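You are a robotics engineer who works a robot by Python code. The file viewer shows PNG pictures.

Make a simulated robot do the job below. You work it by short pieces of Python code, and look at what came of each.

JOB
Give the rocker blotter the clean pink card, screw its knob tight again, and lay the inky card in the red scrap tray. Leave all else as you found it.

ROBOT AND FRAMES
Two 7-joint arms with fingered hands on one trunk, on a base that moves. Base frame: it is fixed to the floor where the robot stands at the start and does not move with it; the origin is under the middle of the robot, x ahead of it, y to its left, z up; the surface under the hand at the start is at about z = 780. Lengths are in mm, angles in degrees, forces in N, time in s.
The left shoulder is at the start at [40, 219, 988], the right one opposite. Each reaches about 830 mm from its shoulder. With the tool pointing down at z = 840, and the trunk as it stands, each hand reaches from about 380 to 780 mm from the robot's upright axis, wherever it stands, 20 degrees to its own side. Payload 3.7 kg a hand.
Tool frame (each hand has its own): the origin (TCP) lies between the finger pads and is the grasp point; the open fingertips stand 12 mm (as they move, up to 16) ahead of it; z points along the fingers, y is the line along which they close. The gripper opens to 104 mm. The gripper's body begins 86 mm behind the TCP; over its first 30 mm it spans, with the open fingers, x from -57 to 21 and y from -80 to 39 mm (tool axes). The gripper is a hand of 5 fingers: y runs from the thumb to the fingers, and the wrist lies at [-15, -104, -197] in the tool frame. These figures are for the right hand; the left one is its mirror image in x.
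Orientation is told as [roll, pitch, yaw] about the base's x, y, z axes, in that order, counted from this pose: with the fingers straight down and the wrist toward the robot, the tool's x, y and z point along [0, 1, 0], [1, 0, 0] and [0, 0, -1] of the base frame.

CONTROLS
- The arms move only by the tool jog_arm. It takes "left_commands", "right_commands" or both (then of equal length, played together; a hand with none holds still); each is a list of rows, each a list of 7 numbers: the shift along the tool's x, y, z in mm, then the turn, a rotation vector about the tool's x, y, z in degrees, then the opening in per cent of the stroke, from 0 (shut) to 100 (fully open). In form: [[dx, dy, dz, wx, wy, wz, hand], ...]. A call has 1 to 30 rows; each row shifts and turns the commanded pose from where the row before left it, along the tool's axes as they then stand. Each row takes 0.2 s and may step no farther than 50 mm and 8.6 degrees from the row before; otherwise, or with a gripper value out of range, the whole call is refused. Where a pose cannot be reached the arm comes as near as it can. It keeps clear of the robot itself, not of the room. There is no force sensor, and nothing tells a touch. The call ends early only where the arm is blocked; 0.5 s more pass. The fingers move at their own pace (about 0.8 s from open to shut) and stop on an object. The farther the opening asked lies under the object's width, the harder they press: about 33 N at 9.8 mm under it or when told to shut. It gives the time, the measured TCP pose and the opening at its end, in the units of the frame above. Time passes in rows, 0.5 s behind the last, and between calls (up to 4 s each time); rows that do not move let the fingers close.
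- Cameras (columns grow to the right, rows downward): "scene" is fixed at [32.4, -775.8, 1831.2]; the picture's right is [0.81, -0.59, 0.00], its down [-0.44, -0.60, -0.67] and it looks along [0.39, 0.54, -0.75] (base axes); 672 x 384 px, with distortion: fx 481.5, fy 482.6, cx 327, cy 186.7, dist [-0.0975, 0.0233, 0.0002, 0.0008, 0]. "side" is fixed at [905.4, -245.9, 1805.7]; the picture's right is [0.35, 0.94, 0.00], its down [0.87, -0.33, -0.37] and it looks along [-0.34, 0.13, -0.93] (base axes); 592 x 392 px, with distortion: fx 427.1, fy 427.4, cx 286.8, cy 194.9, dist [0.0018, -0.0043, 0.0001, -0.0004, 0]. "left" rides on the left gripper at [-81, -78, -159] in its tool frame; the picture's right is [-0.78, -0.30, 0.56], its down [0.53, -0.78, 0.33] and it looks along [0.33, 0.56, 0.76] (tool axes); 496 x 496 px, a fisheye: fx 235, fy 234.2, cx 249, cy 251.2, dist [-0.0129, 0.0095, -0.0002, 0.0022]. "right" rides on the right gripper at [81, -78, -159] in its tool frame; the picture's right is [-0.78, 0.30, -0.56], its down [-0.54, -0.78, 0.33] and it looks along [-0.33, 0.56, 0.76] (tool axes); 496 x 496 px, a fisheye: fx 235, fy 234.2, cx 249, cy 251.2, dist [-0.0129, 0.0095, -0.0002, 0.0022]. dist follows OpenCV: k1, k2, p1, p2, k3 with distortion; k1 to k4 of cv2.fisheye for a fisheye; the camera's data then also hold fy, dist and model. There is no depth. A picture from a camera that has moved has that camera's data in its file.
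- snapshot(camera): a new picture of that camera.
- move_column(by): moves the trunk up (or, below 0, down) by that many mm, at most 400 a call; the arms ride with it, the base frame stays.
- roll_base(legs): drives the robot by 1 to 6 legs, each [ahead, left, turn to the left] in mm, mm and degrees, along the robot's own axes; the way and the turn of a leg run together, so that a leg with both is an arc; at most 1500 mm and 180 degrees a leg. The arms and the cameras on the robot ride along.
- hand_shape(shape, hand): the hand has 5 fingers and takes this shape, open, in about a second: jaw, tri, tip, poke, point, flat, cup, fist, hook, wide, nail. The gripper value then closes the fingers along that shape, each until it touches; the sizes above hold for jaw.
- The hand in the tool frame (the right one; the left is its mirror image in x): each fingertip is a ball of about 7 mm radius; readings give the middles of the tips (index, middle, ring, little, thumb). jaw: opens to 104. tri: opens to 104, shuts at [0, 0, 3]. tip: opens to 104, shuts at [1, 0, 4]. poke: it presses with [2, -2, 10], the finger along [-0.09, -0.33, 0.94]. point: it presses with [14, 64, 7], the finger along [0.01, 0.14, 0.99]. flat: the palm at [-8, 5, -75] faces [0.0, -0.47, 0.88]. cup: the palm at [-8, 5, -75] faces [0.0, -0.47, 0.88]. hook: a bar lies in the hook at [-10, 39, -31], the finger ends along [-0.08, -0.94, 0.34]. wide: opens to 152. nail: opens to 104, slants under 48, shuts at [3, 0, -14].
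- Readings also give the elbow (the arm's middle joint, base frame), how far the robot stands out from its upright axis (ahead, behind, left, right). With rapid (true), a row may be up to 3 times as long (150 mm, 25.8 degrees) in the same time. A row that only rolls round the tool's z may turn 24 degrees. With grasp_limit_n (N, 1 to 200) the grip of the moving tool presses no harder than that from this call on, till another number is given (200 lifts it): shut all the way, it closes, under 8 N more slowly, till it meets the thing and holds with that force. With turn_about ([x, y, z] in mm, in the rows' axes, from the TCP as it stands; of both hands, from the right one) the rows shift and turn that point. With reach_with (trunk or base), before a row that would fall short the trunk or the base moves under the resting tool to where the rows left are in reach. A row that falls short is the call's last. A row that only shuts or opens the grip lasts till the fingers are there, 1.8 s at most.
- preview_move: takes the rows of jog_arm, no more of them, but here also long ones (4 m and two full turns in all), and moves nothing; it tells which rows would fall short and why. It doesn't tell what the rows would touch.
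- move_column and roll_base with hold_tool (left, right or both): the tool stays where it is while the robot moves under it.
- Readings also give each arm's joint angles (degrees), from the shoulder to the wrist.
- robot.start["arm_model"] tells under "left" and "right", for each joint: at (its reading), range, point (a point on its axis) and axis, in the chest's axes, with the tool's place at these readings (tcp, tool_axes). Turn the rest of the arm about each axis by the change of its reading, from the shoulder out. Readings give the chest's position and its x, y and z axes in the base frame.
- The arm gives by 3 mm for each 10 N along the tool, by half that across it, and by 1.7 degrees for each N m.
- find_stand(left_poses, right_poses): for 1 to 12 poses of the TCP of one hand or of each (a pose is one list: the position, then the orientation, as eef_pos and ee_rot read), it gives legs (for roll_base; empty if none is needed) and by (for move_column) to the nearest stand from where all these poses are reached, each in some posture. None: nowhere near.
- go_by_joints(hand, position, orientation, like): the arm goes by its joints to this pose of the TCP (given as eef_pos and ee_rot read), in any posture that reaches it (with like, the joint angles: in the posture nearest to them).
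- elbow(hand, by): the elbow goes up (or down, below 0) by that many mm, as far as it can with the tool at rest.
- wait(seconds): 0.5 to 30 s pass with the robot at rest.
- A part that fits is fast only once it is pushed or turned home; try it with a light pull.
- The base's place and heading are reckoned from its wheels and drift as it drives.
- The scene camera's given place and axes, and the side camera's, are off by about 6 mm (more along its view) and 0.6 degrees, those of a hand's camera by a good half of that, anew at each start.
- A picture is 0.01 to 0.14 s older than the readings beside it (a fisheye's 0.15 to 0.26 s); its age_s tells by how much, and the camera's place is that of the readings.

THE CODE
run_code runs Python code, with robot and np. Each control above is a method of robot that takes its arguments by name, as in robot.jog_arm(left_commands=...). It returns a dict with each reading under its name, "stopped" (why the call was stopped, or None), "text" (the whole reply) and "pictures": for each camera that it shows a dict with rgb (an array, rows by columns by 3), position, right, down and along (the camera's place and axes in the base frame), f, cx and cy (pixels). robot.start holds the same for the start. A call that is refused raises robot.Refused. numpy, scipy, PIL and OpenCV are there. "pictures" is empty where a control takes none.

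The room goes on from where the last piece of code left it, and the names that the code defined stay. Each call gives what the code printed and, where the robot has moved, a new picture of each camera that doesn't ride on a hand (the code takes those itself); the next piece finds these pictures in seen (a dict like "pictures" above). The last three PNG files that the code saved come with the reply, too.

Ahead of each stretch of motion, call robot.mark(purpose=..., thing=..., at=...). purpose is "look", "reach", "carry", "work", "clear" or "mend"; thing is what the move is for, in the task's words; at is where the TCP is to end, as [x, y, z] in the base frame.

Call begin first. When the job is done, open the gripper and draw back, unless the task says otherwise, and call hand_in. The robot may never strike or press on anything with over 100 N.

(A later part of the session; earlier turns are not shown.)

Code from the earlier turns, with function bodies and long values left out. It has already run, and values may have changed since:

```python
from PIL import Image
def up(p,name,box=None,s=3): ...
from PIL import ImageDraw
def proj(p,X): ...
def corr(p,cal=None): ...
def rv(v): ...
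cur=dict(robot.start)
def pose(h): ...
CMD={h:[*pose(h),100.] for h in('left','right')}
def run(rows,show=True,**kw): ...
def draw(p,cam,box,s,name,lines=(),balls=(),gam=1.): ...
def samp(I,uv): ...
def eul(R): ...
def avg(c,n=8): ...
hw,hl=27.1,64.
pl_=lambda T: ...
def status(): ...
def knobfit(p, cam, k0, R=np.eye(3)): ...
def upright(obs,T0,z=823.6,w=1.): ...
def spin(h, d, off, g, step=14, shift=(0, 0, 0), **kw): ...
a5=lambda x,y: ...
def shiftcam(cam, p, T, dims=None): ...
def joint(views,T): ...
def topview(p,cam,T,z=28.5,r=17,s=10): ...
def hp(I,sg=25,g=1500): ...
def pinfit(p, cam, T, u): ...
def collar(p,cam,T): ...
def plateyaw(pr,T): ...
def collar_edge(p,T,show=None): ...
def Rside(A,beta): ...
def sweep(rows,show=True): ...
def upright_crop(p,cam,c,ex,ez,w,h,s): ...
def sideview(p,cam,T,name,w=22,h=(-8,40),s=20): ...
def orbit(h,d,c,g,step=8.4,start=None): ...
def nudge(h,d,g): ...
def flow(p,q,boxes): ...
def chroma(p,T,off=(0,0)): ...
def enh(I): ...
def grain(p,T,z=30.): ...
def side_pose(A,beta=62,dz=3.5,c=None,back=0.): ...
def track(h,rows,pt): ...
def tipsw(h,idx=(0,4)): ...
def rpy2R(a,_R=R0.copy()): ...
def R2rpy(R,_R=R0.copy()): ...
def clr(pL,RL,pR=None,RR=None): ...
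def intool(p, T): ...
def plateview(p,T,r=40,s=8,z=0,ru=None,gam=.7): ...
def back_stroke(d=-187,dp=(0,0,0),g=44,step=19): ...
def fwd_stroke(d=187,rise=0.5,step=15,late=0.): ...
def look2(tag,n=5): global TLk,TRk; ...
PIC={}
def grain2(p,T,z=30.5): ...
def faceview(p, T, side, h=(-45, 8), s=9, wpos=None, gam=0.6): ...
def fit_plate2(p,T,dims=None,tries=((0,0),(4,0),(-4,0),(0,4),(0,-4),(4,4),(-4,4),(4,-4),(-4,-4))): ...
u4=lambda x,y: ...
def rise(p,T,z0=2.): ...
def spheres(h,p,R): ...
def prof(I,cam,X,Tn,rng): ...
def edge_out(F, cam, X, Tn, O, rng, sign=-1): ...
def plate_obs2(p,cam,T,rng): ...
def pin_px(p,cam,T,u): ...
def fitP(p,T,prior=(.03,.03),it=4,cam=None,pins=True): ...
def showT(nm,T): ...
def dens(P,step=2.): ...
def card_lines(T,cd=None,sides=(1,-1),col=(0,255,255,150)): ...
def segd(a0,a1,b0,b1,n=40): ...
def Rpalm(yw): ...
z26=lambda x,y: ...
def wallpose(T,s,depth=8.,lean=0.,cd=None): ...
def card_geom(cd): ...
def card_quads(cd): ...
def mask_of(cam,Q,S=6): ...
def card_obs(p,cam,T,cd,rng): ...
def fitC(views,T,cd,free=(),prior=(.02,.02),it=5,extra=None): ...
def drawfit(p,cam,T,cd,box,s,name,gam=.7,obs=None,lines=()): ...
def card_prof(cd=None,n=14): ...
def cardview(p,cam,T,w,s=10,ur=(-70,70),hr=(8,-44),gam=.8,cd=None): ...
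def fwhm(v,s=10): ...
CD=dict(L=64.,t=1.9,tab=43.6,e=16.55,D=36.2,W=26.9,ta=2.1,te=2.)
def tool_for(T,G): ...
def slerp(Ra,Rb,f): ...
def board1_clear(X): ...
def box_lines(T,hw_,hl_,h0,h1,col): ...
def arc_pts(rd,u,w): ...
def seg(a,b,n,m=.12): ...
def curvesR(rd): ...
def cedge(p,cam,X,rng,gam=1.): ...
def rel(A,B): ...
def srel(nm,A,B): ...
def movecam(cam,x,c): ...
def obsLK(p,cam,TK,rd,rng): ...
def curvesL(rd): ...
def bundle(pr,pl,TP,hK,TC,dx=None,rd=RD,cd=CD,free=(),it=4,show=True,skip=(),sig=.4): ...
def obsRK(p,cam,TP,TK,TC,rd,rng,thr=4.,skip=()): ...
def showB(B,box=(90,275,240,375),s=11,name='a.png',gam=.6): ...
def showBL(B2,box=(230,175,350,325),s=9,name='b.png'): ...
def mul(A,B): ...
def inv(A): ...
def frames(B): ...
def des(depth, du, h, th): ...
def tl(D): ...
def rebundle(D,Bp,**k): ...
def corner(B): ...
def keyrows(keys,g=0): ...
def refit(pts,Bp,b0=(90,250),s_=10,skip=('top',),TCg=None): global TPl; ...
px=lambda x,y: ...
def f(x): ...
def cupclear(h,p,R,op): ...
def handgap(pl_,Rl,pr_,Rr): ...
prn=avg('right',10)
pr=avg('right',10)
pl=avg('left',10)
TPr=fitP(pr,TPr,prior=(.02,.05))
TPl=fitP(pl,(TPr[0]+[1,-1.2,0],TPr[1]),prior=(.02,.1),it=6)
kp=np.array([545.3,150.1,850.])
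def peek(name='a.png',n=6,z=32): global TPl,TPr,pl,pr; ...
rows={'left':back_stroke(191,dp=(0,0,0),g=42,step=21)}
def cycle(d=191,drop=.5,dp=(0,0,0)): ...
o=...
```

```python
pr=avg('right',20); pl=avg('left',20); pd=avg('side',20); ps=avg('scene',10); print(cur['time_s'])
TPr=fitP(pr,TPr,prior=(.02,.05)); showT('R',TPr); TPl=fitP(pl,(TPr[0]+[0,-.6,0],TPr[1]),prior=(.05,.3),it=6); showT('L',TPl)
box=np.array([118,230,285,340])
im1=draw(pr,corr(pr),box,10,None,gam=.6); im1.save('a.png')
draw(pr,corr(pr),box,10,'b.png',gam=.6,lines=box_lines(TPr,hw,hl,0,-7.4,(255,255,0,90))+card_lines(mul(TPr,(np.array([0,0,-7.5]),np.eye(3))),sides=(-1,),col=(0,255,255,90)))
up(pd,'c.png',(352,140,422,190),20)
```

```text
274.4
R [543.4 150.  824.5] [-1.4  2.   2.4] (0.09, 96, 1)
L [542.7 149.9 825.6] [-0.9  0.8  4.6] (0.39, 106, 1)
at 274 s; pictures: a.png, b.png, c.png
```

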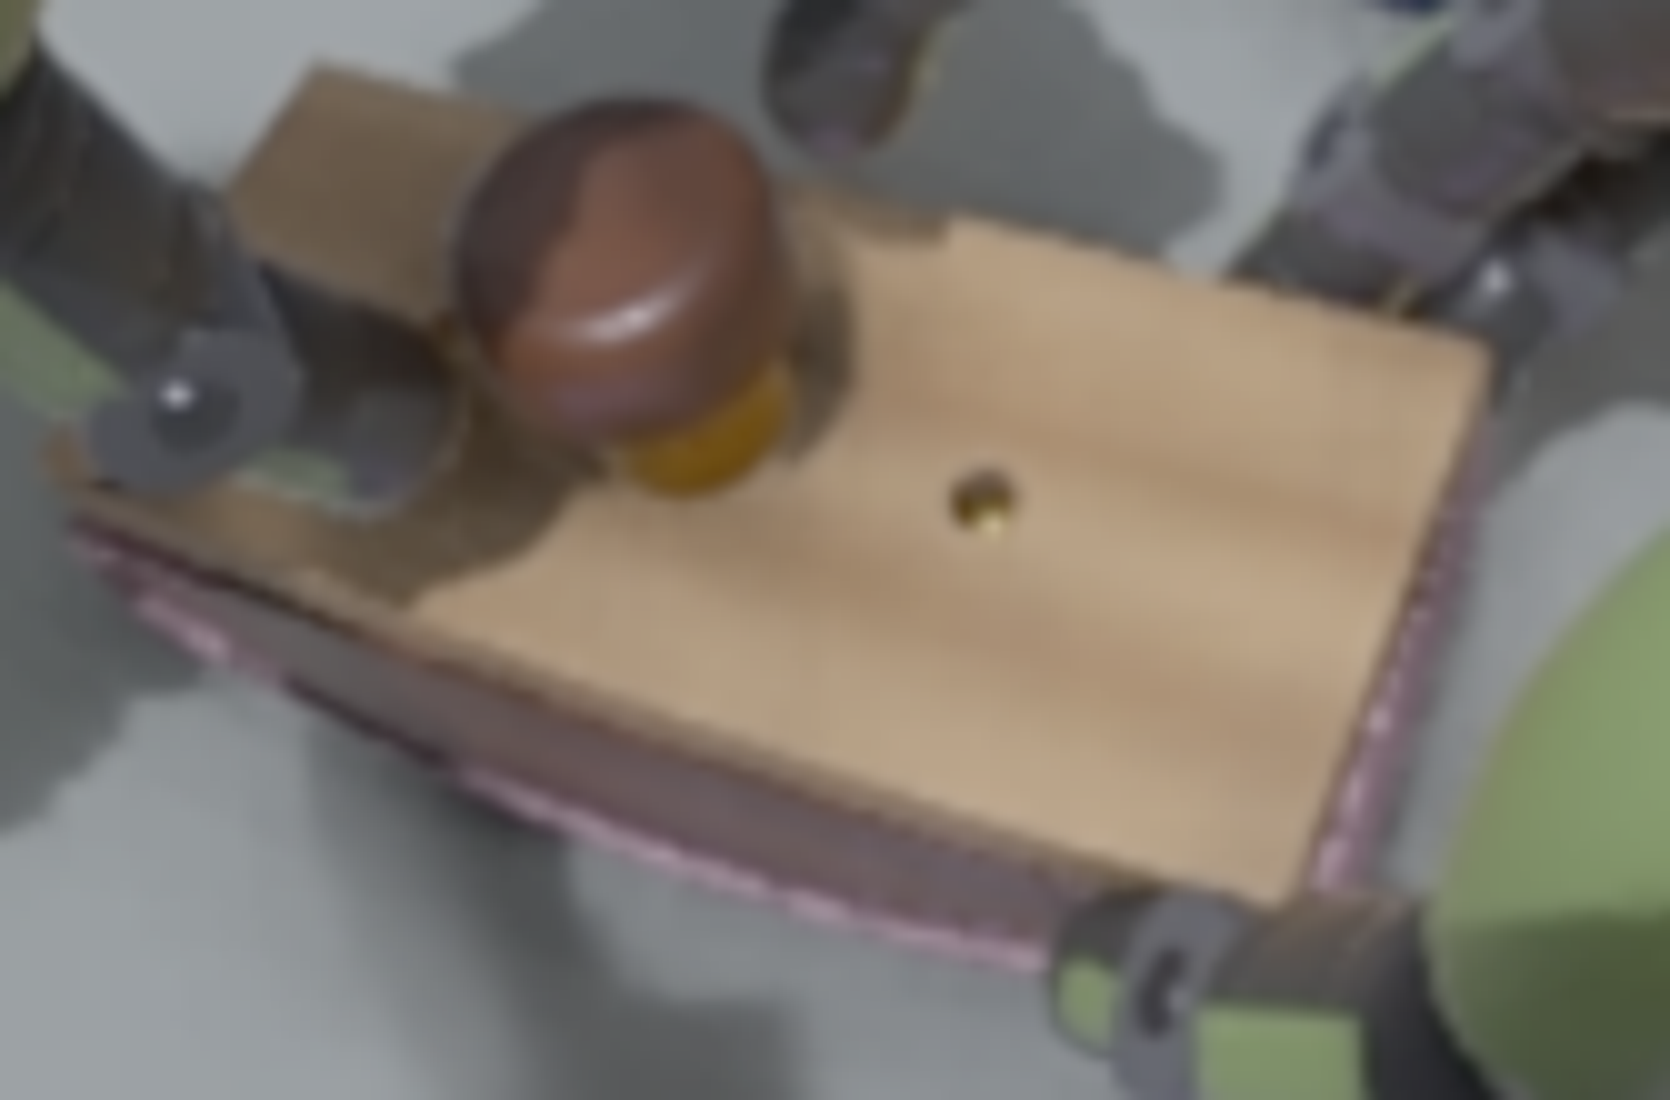

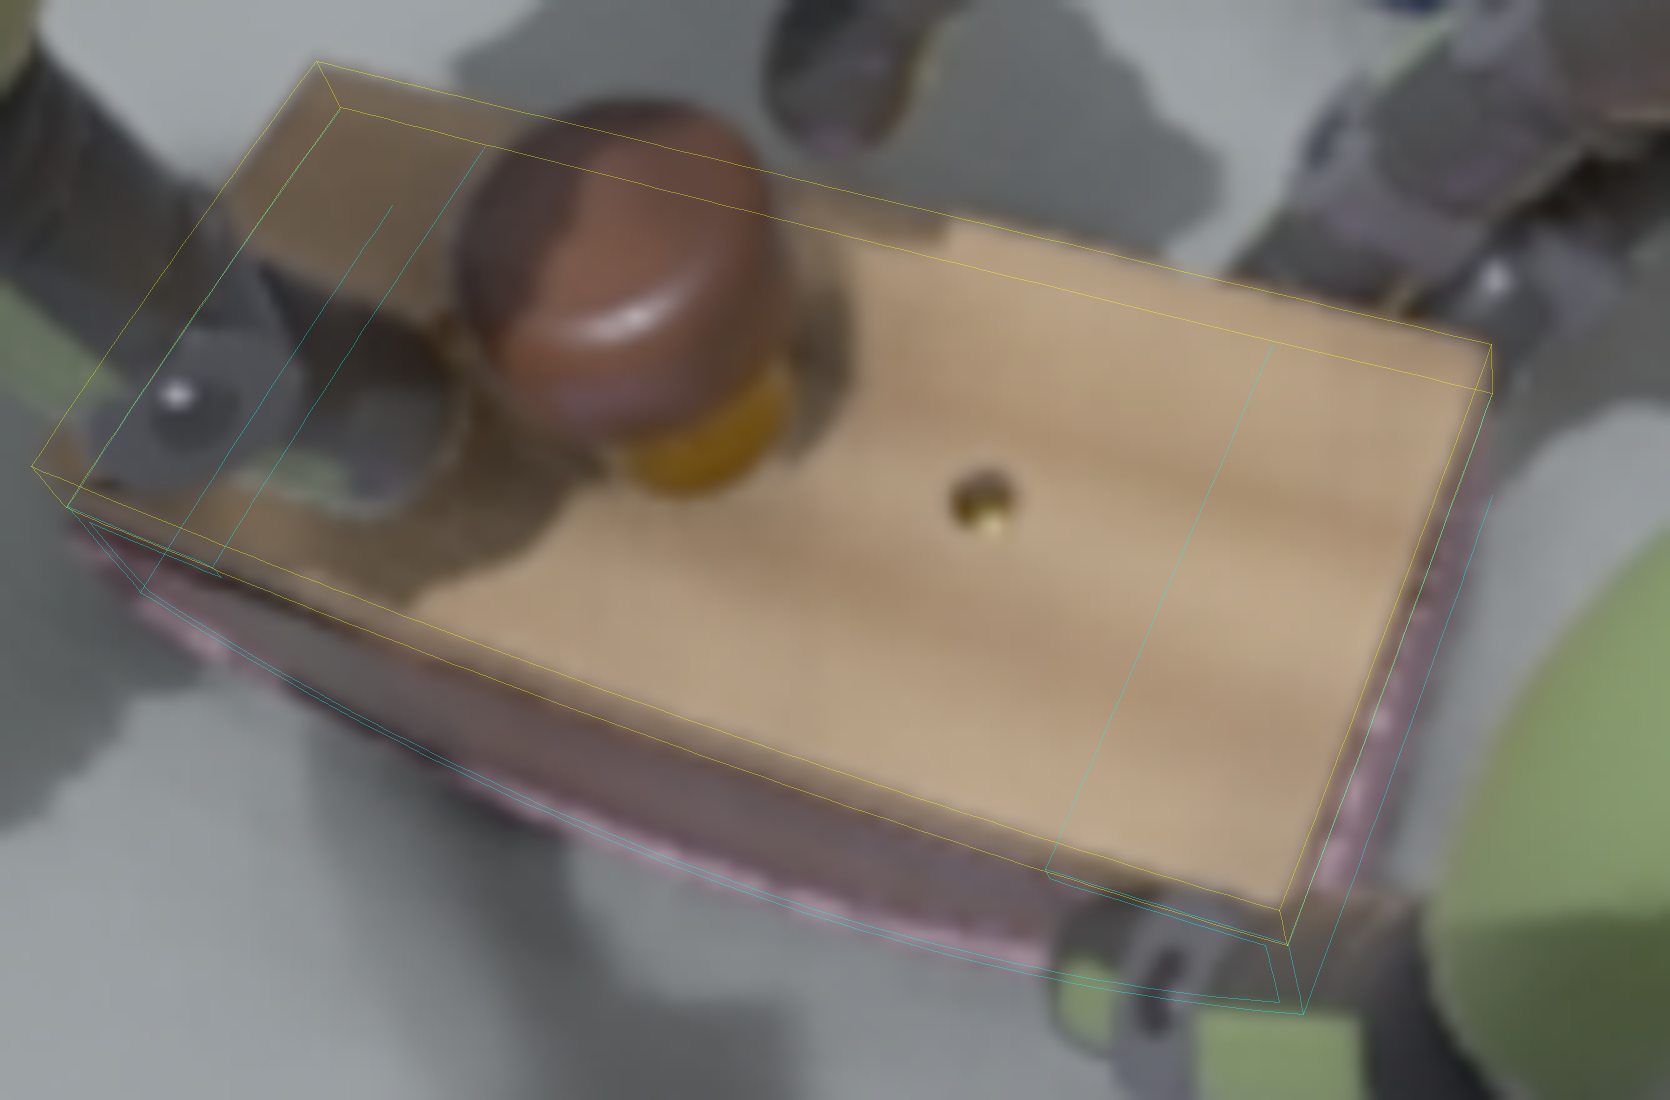

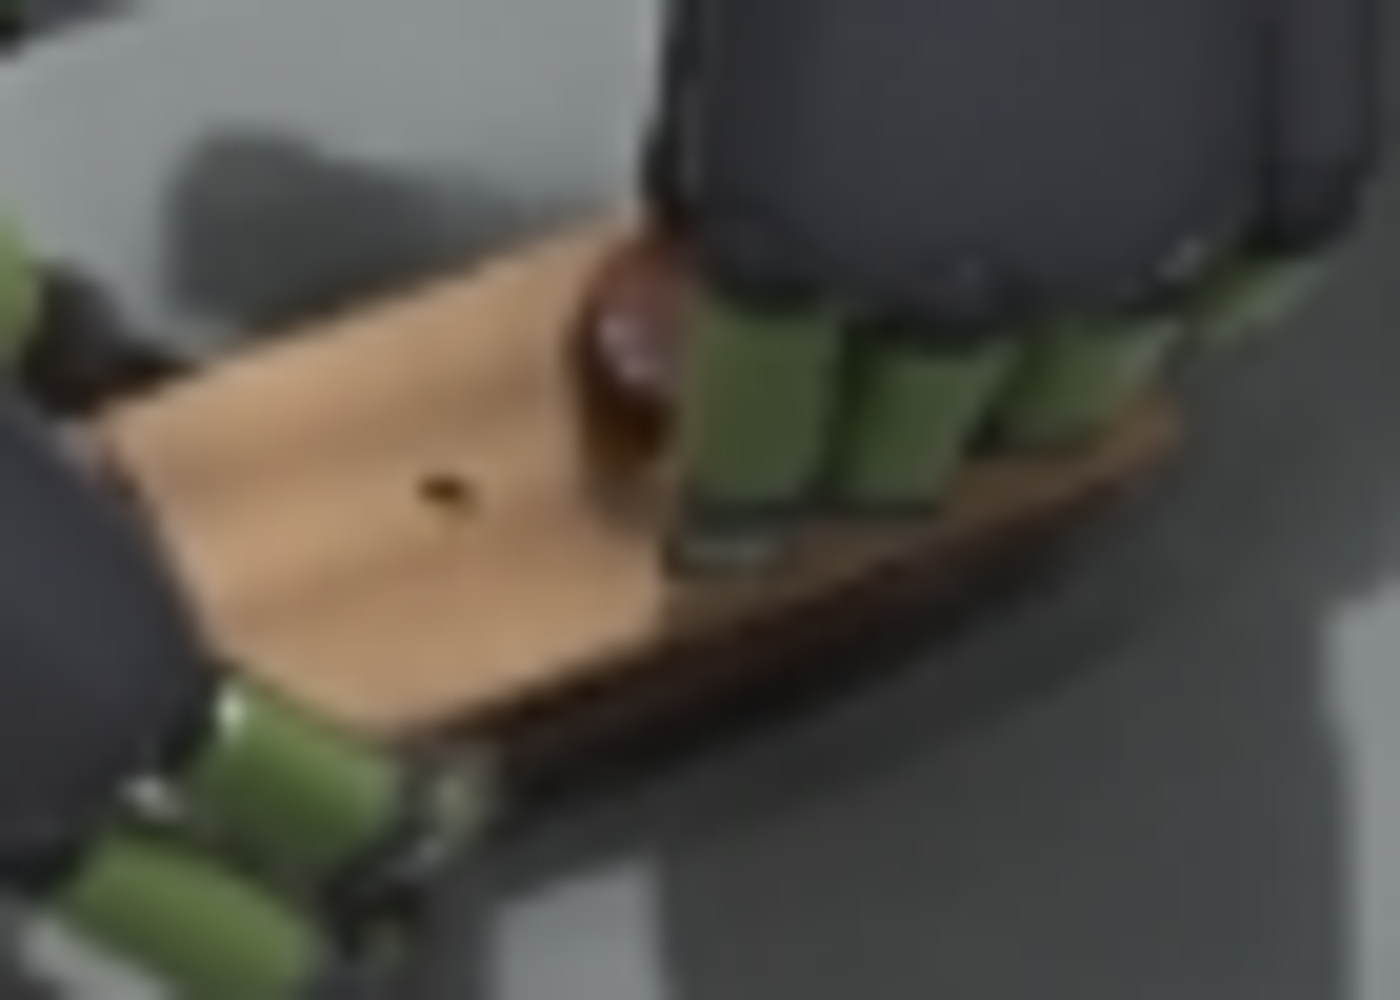

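```python
def nearface(p,T,s=12):
    a_,b_=np.meshgrid(np.arange(70,-70,-1/s),np.arange(4,-62,-1/s)); X=np.c_[np.full(a_.size,-27.),a_.ravel(),b_.ravel()]@T[1].T+T[0]
    I=samp(np.asarray(p['rgb'],np.float32),proj(corr(p),X)).reshape(*a_.shape,3); im=Image.fromarray((255*(np.clip(I,0,255)/255)**.6).astype(np.uint8)); d=ImageDraw.Draw(im,'RGBA')
    for P in card_prof(CD): d.line([((70-u)*s,(4+7.5-h)*s) for u,h in P],fill=(0,255,255,110))
    return np.array(im)
p_=PIC[29][1]; T_=fitP(p_,PIC[29][3],prior=(.02,.05)); print(T_[0].round(1),eul(T_[1]).round(1))
draw(p_,corr(p_),np.array([135,215,302,325]),10,'a.png',gam=.6)
Image.fromarray(np.vstack([nearface(p_,T_),nearface(pr,TPr)])).save('b.png')
v=TPr[1].T@(corr(pr)['position']-TPr[0]); print('camera in plate frame',v.round(0))
```

```text
[541.  153.9 823.4] [-2.2  0.9  6.5]
camera in plate frame [-85. -98. 163.]
at 274 s; pictures: a.png, b.png
```

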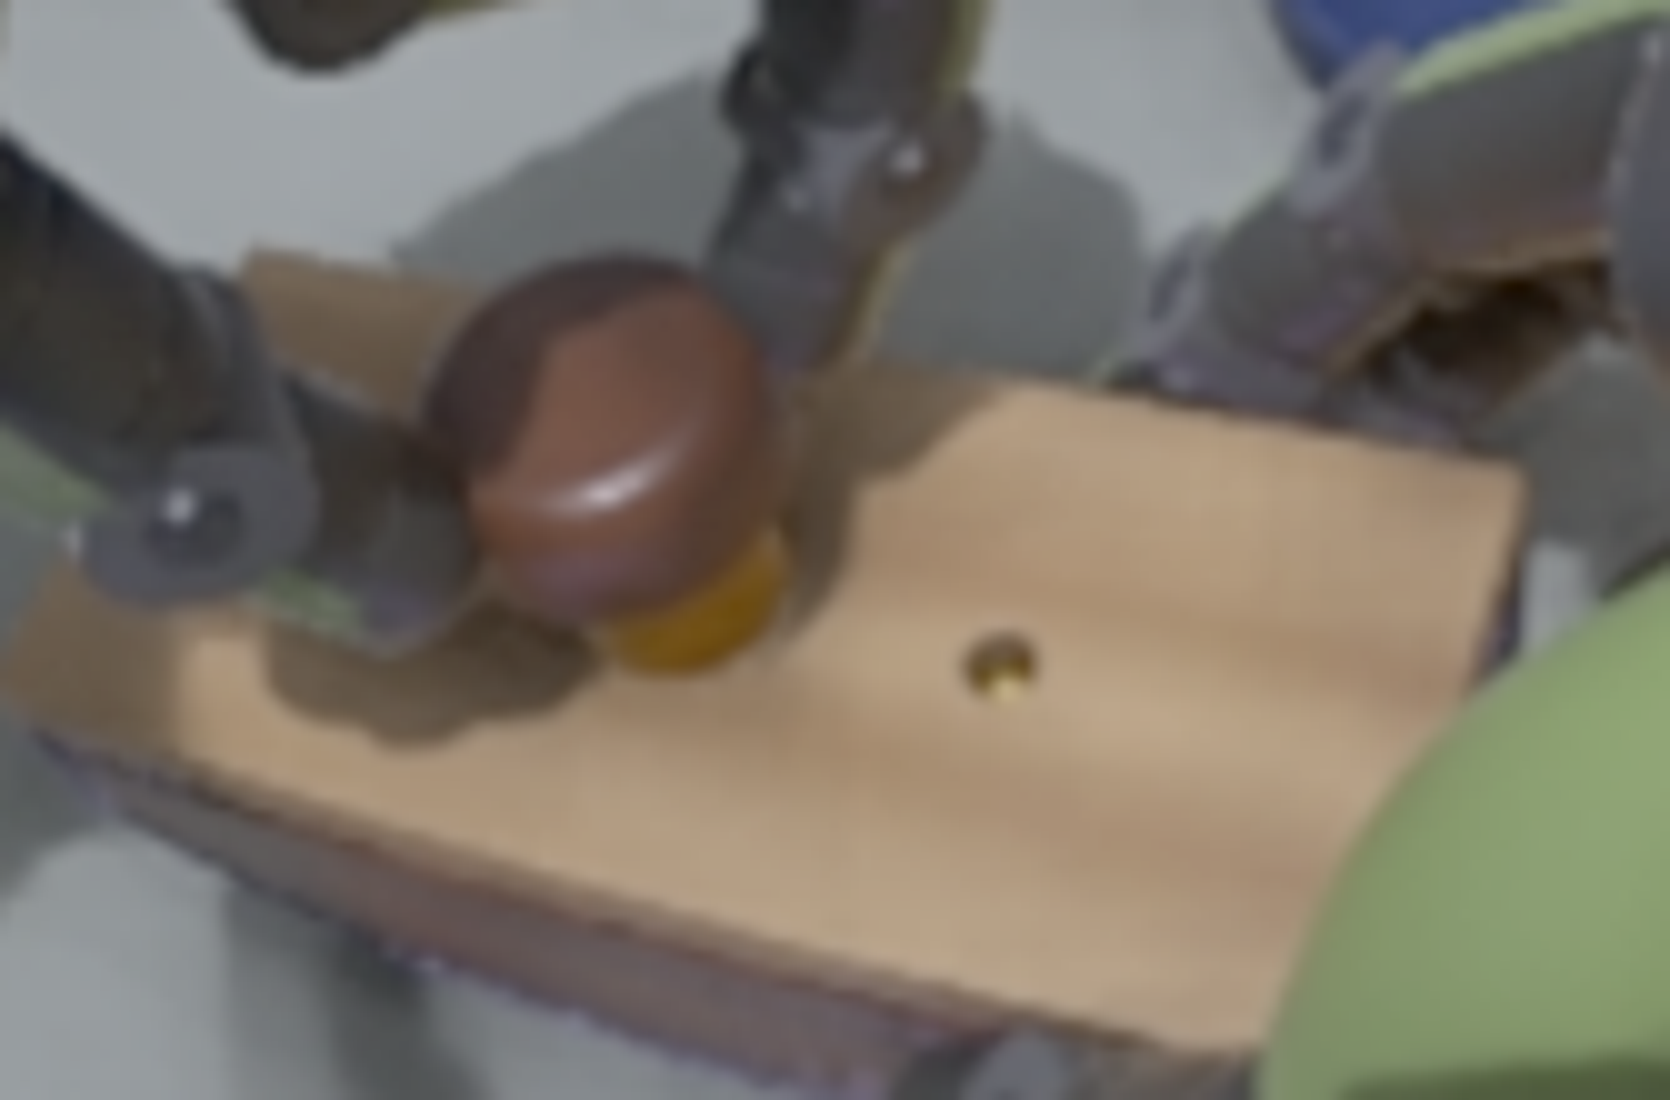

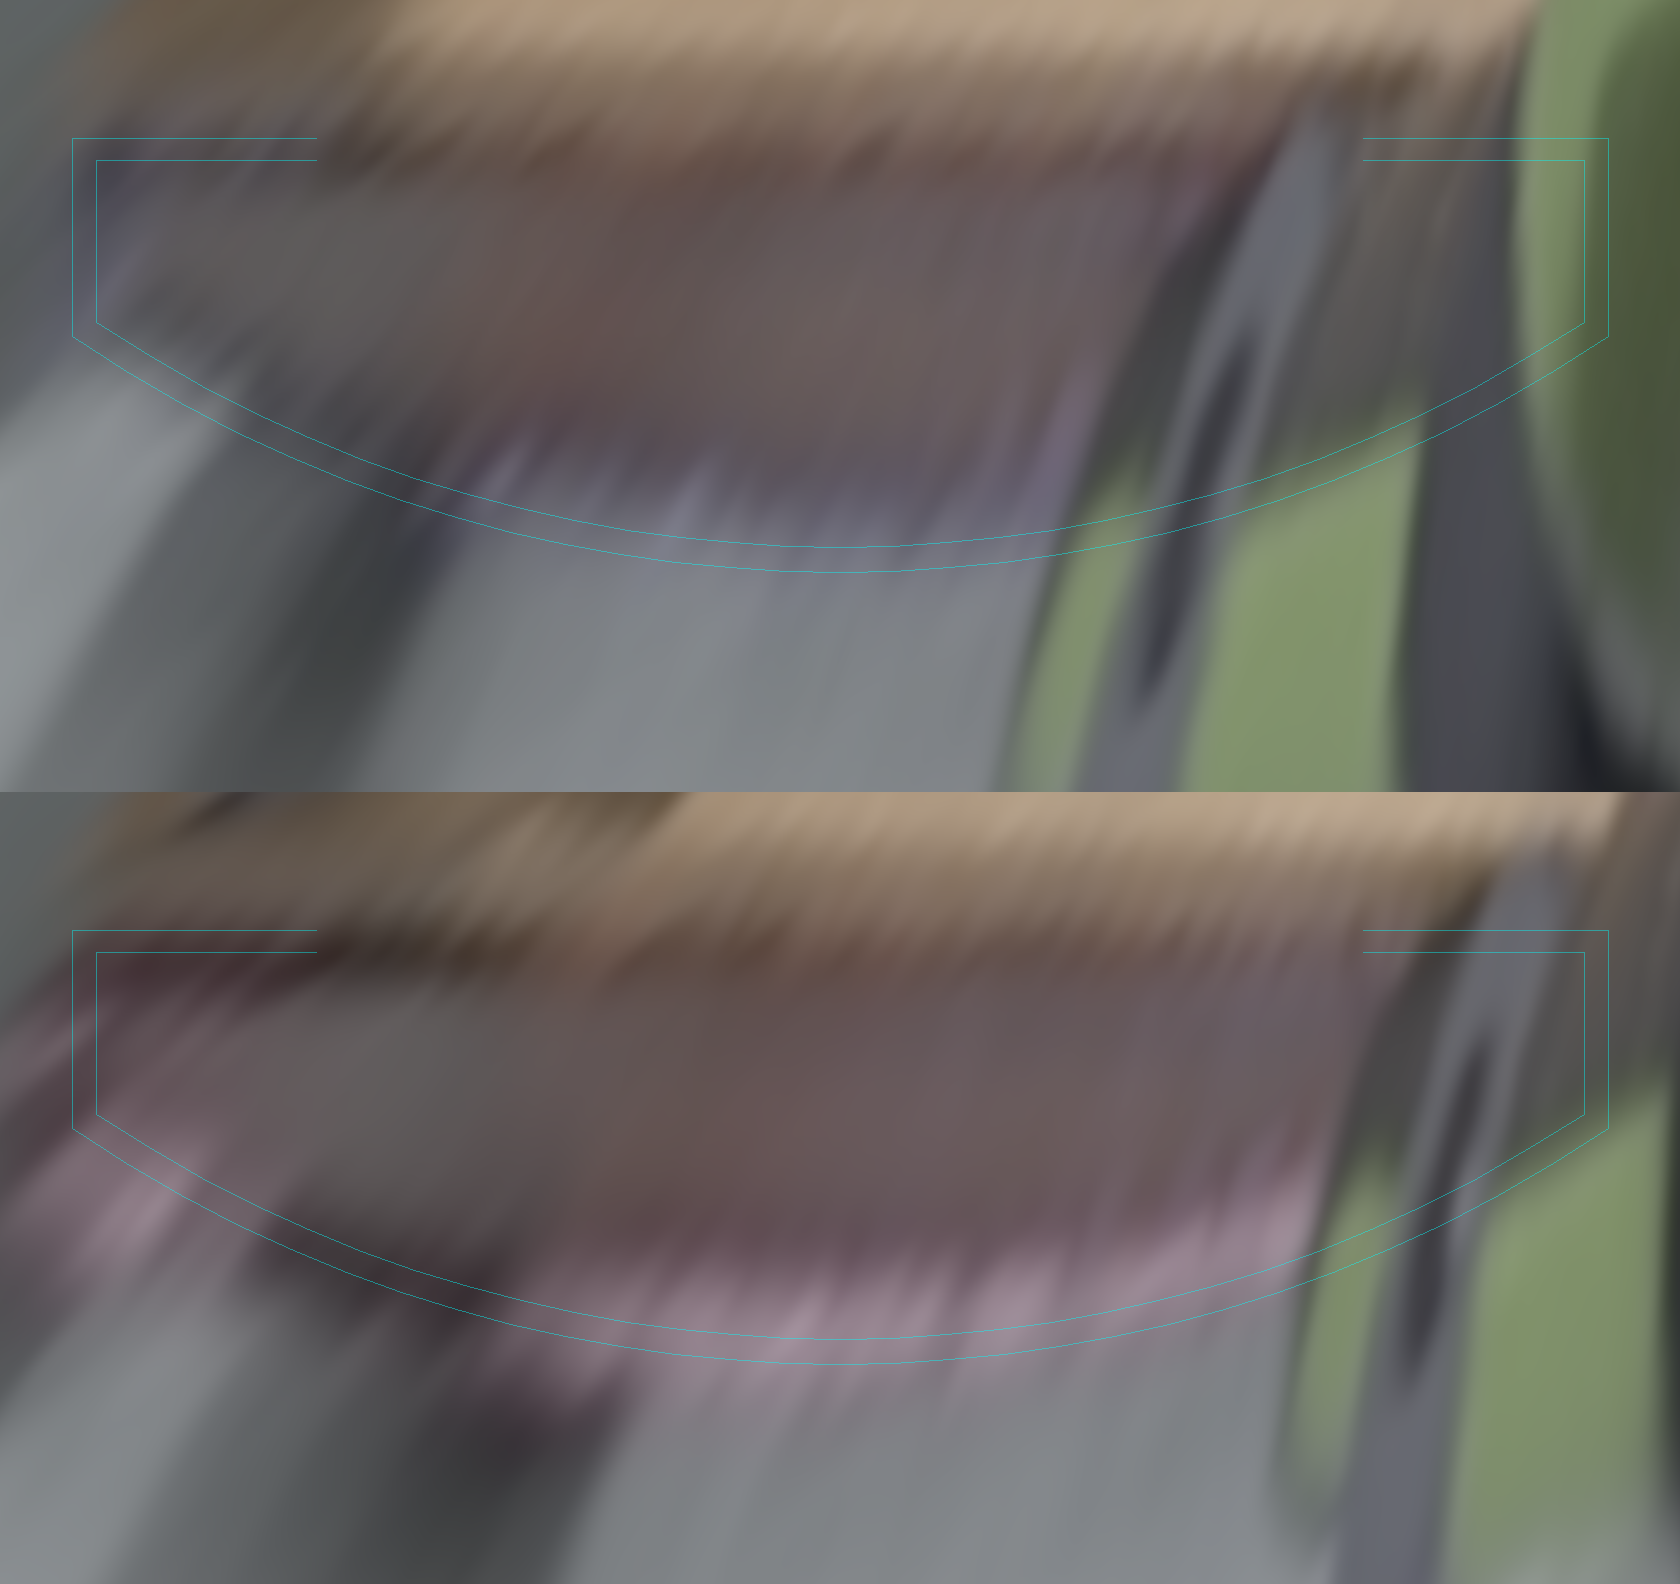

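```python
GR={3:(pr,TPr,pl,TPl)}
kp=np.array([544.4,149.8,846.6])
r=run({'left':nudge('left',kp-CMD['left'][0],33)+fwd_stroke(-191,rise=-.4,step=17)},show=False); print('  end of stroke: t',cur['time_s'],'opening',cur['left_opening'],'err',(pose('left')[0]-CMD['left'][0]).round(1),r['stopped'])
r=run({'left':back_stroke(191,g=42,step=21)},show=False); status(); peek(n=12); GR[4]=(pr,TPr,pl,TPl)
Image.fromarray(np.vstack([nearface(*GR[3][:2]),nearface(pr,TPr)])).save('b.png')
```

```text
end of stroke: t 278.6 opening 20.4 err [0.3 0.5 5.2] None
 t 283.1 psi -24.4 Lerr [0.4 0.9 5. ] [-0.3  0.  -0.4] Rerr [-0.1 -1.   1.7] [ 0.  -0.1  0.3]
    L [[0.3, 25.5, 3.5], [7.9, -3.3, -47.6], [25.6, -7.3, -55.6], [0.3, -24.6, 2.1]] R [[8.8, 30.0, 4.4], [-9.0, 30.4, 3.2], [1.3, -32.5, 2.4]]
plate R [544.  150.4 824.5] [-1.   2.2  2. ] (0.09, 98, 1)
  right tool in plate [  1.3 -53.6  -9.7] rise (-1.66, -0.66)
plate L [544.2 148.8 825. ] [-1.4  2.4  2.6] (0.1, 95, 1)
  knob in left command space [544.2 150.5 844.5] TCP [544.4 149.8 846.2]
[-0.5 -1.4 22.5]
at 283 s; pictures: scene, side, a.png, b.png
```

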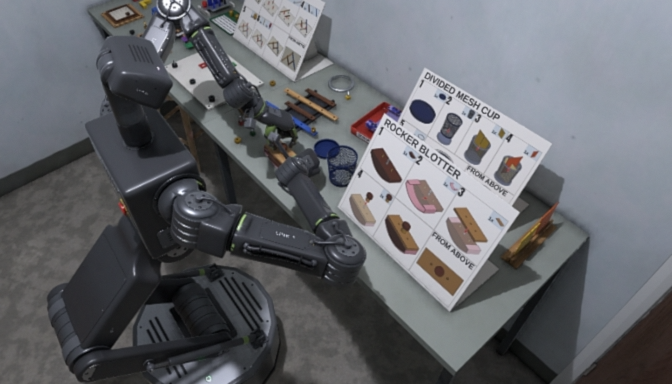

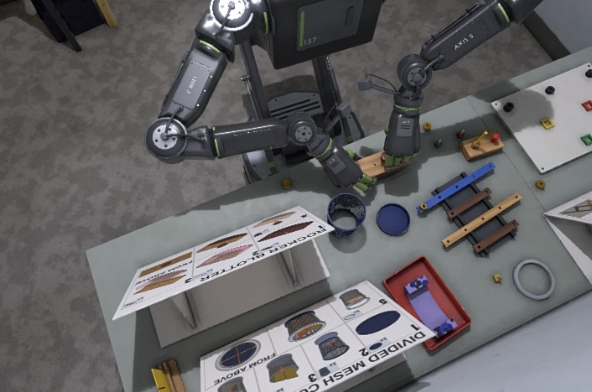

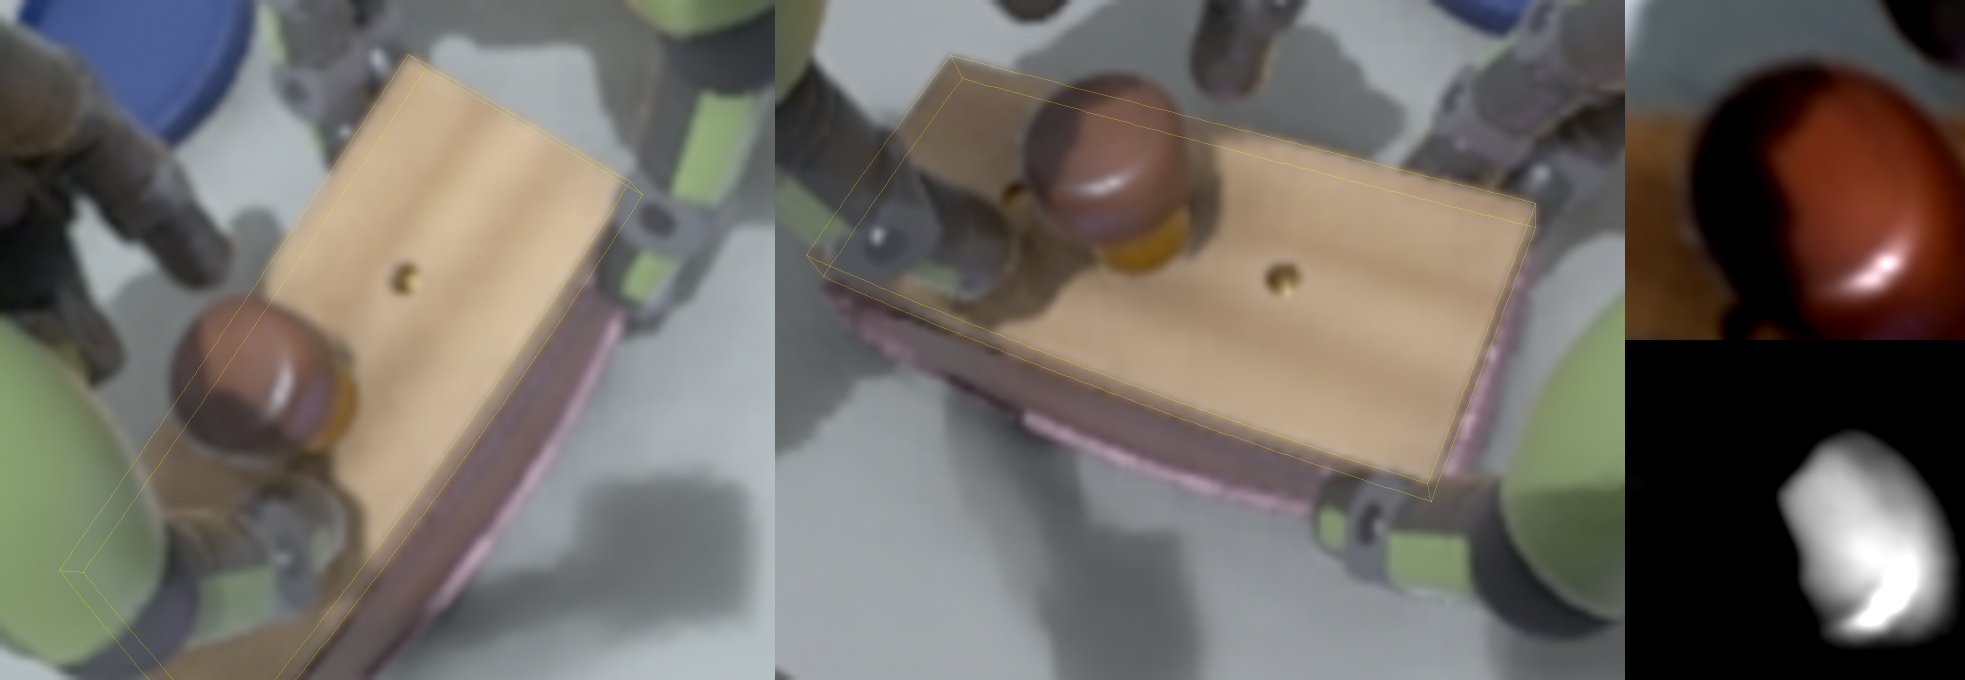

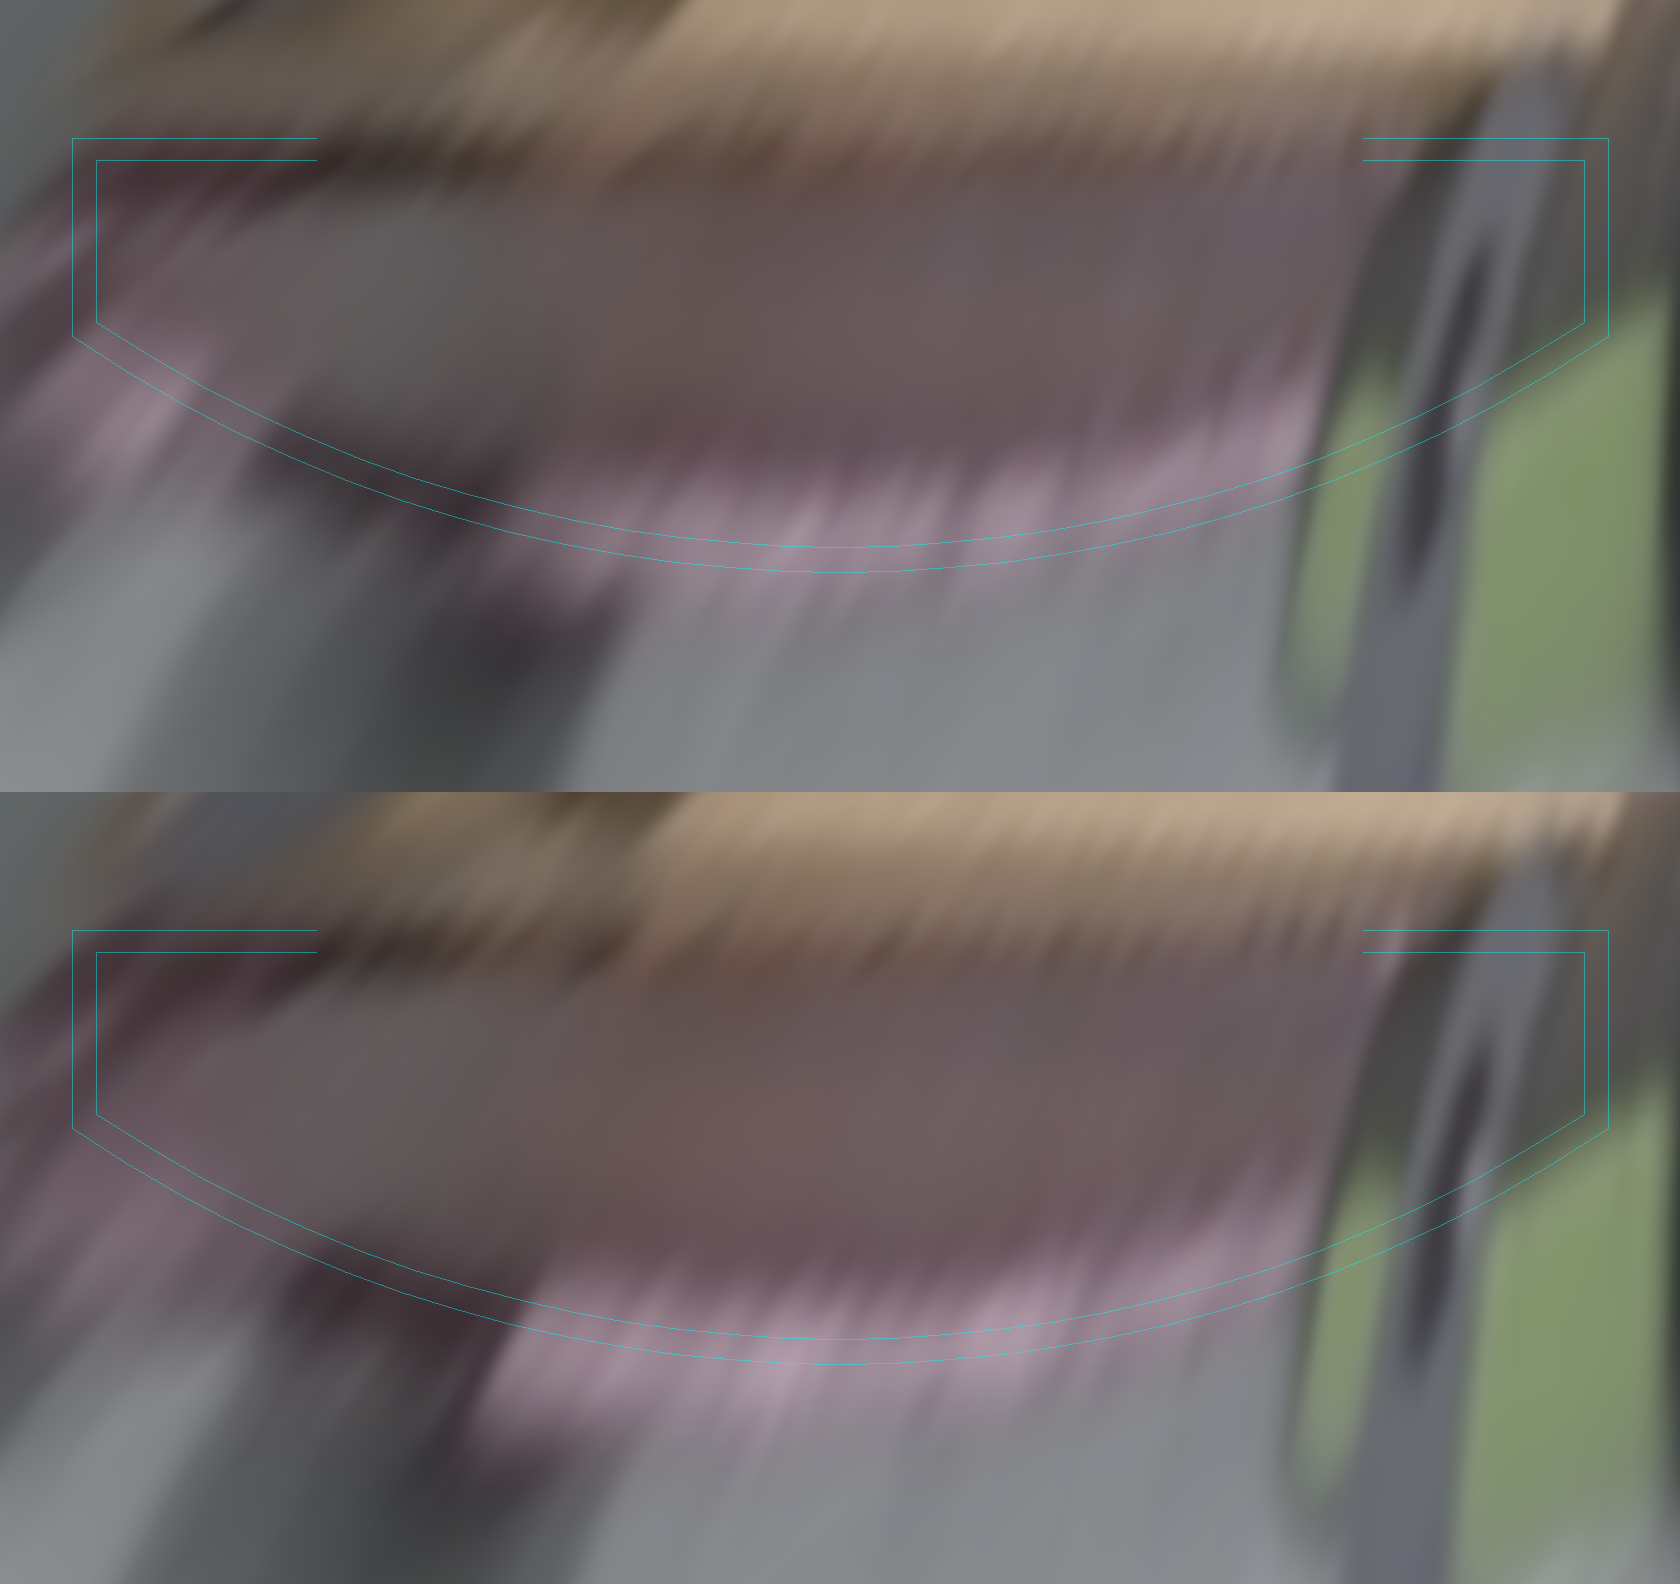

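```python
def ktop(p,T,z=30.5):
    cam=corr(p); k,res,n=knobfit(p,cam,T[0]+T[1]@[0,0,22.5],T[1]); Tk=(k-T[1]@[0,0,22.5],T[1])
    I=topview(p,cam,Tk,z=z,r=17,s=10); L=(np.clip(I,0,255)/255)**2.2; return I,np.maximum(L[...,0]-L[...,1],1e-5)
yy,xx=np.mgrid[-17:17:.1,-17:17:.1]
def showk(c,lo=.55):
    m=xx**2+yy**2<9.5**2; hi=np.percentile(c[m],97); V=np.clip((c/hi-lo)/(1.05-lo),0,1)*255; return np.repeat(V[...,None],3,2)
ims=[];S=[]
for k in PIC:
    T_=fitP(PIC[k][1],PIC[k][3],prior=(.02,.05)); I,c=ktop(PIC[k][1],T_); S.append(c); ims.append(showk(c))
pr=avg('right',30); TPr=fitP(pr,TPr,prior=(.02,.05)); GR[4]=(pr,TPr,pl,TPl)
for p_,T_ in[(prn,fitP(prn,(np.array([542.4,150.9,823.6]),rv([0,0,3.9])),prior=(.02,.05))),GR[3][:2],GR[4][:2]]:
    I,c=ktop(p_,T_); S.append(c); ims.append(showk(c))
Image.fromarray(np.vstack([np.hstack(ims[:6]),np.hstack(ims[6:12])]).astype(np.uint8)).save('a.png')
```

```text
at 283 s; pictures: none, as the robot has not moved
```

View /tmp/a.png

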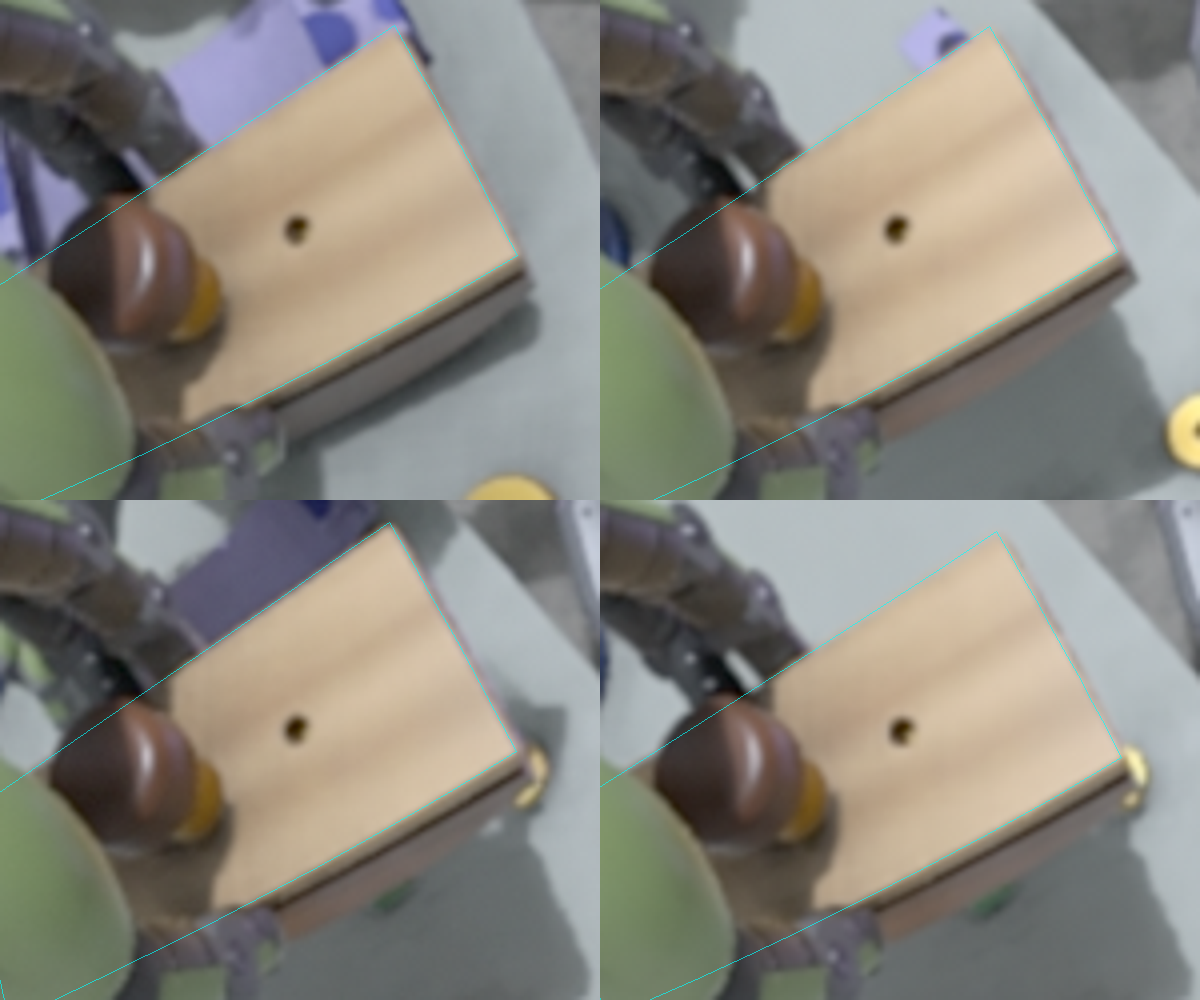

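```python
import os; print(os.getcwd())
Image.fromarray(np.vstack([np.hstack(ims[:6]),np.hstack(ims[6:12])]).astype(np.uint8)).save('grain_rows.png'); print(len(ims))
```

```text
/workdir/runs/start0
12
at 283 s; pictures: none, as the robot has not moved
```

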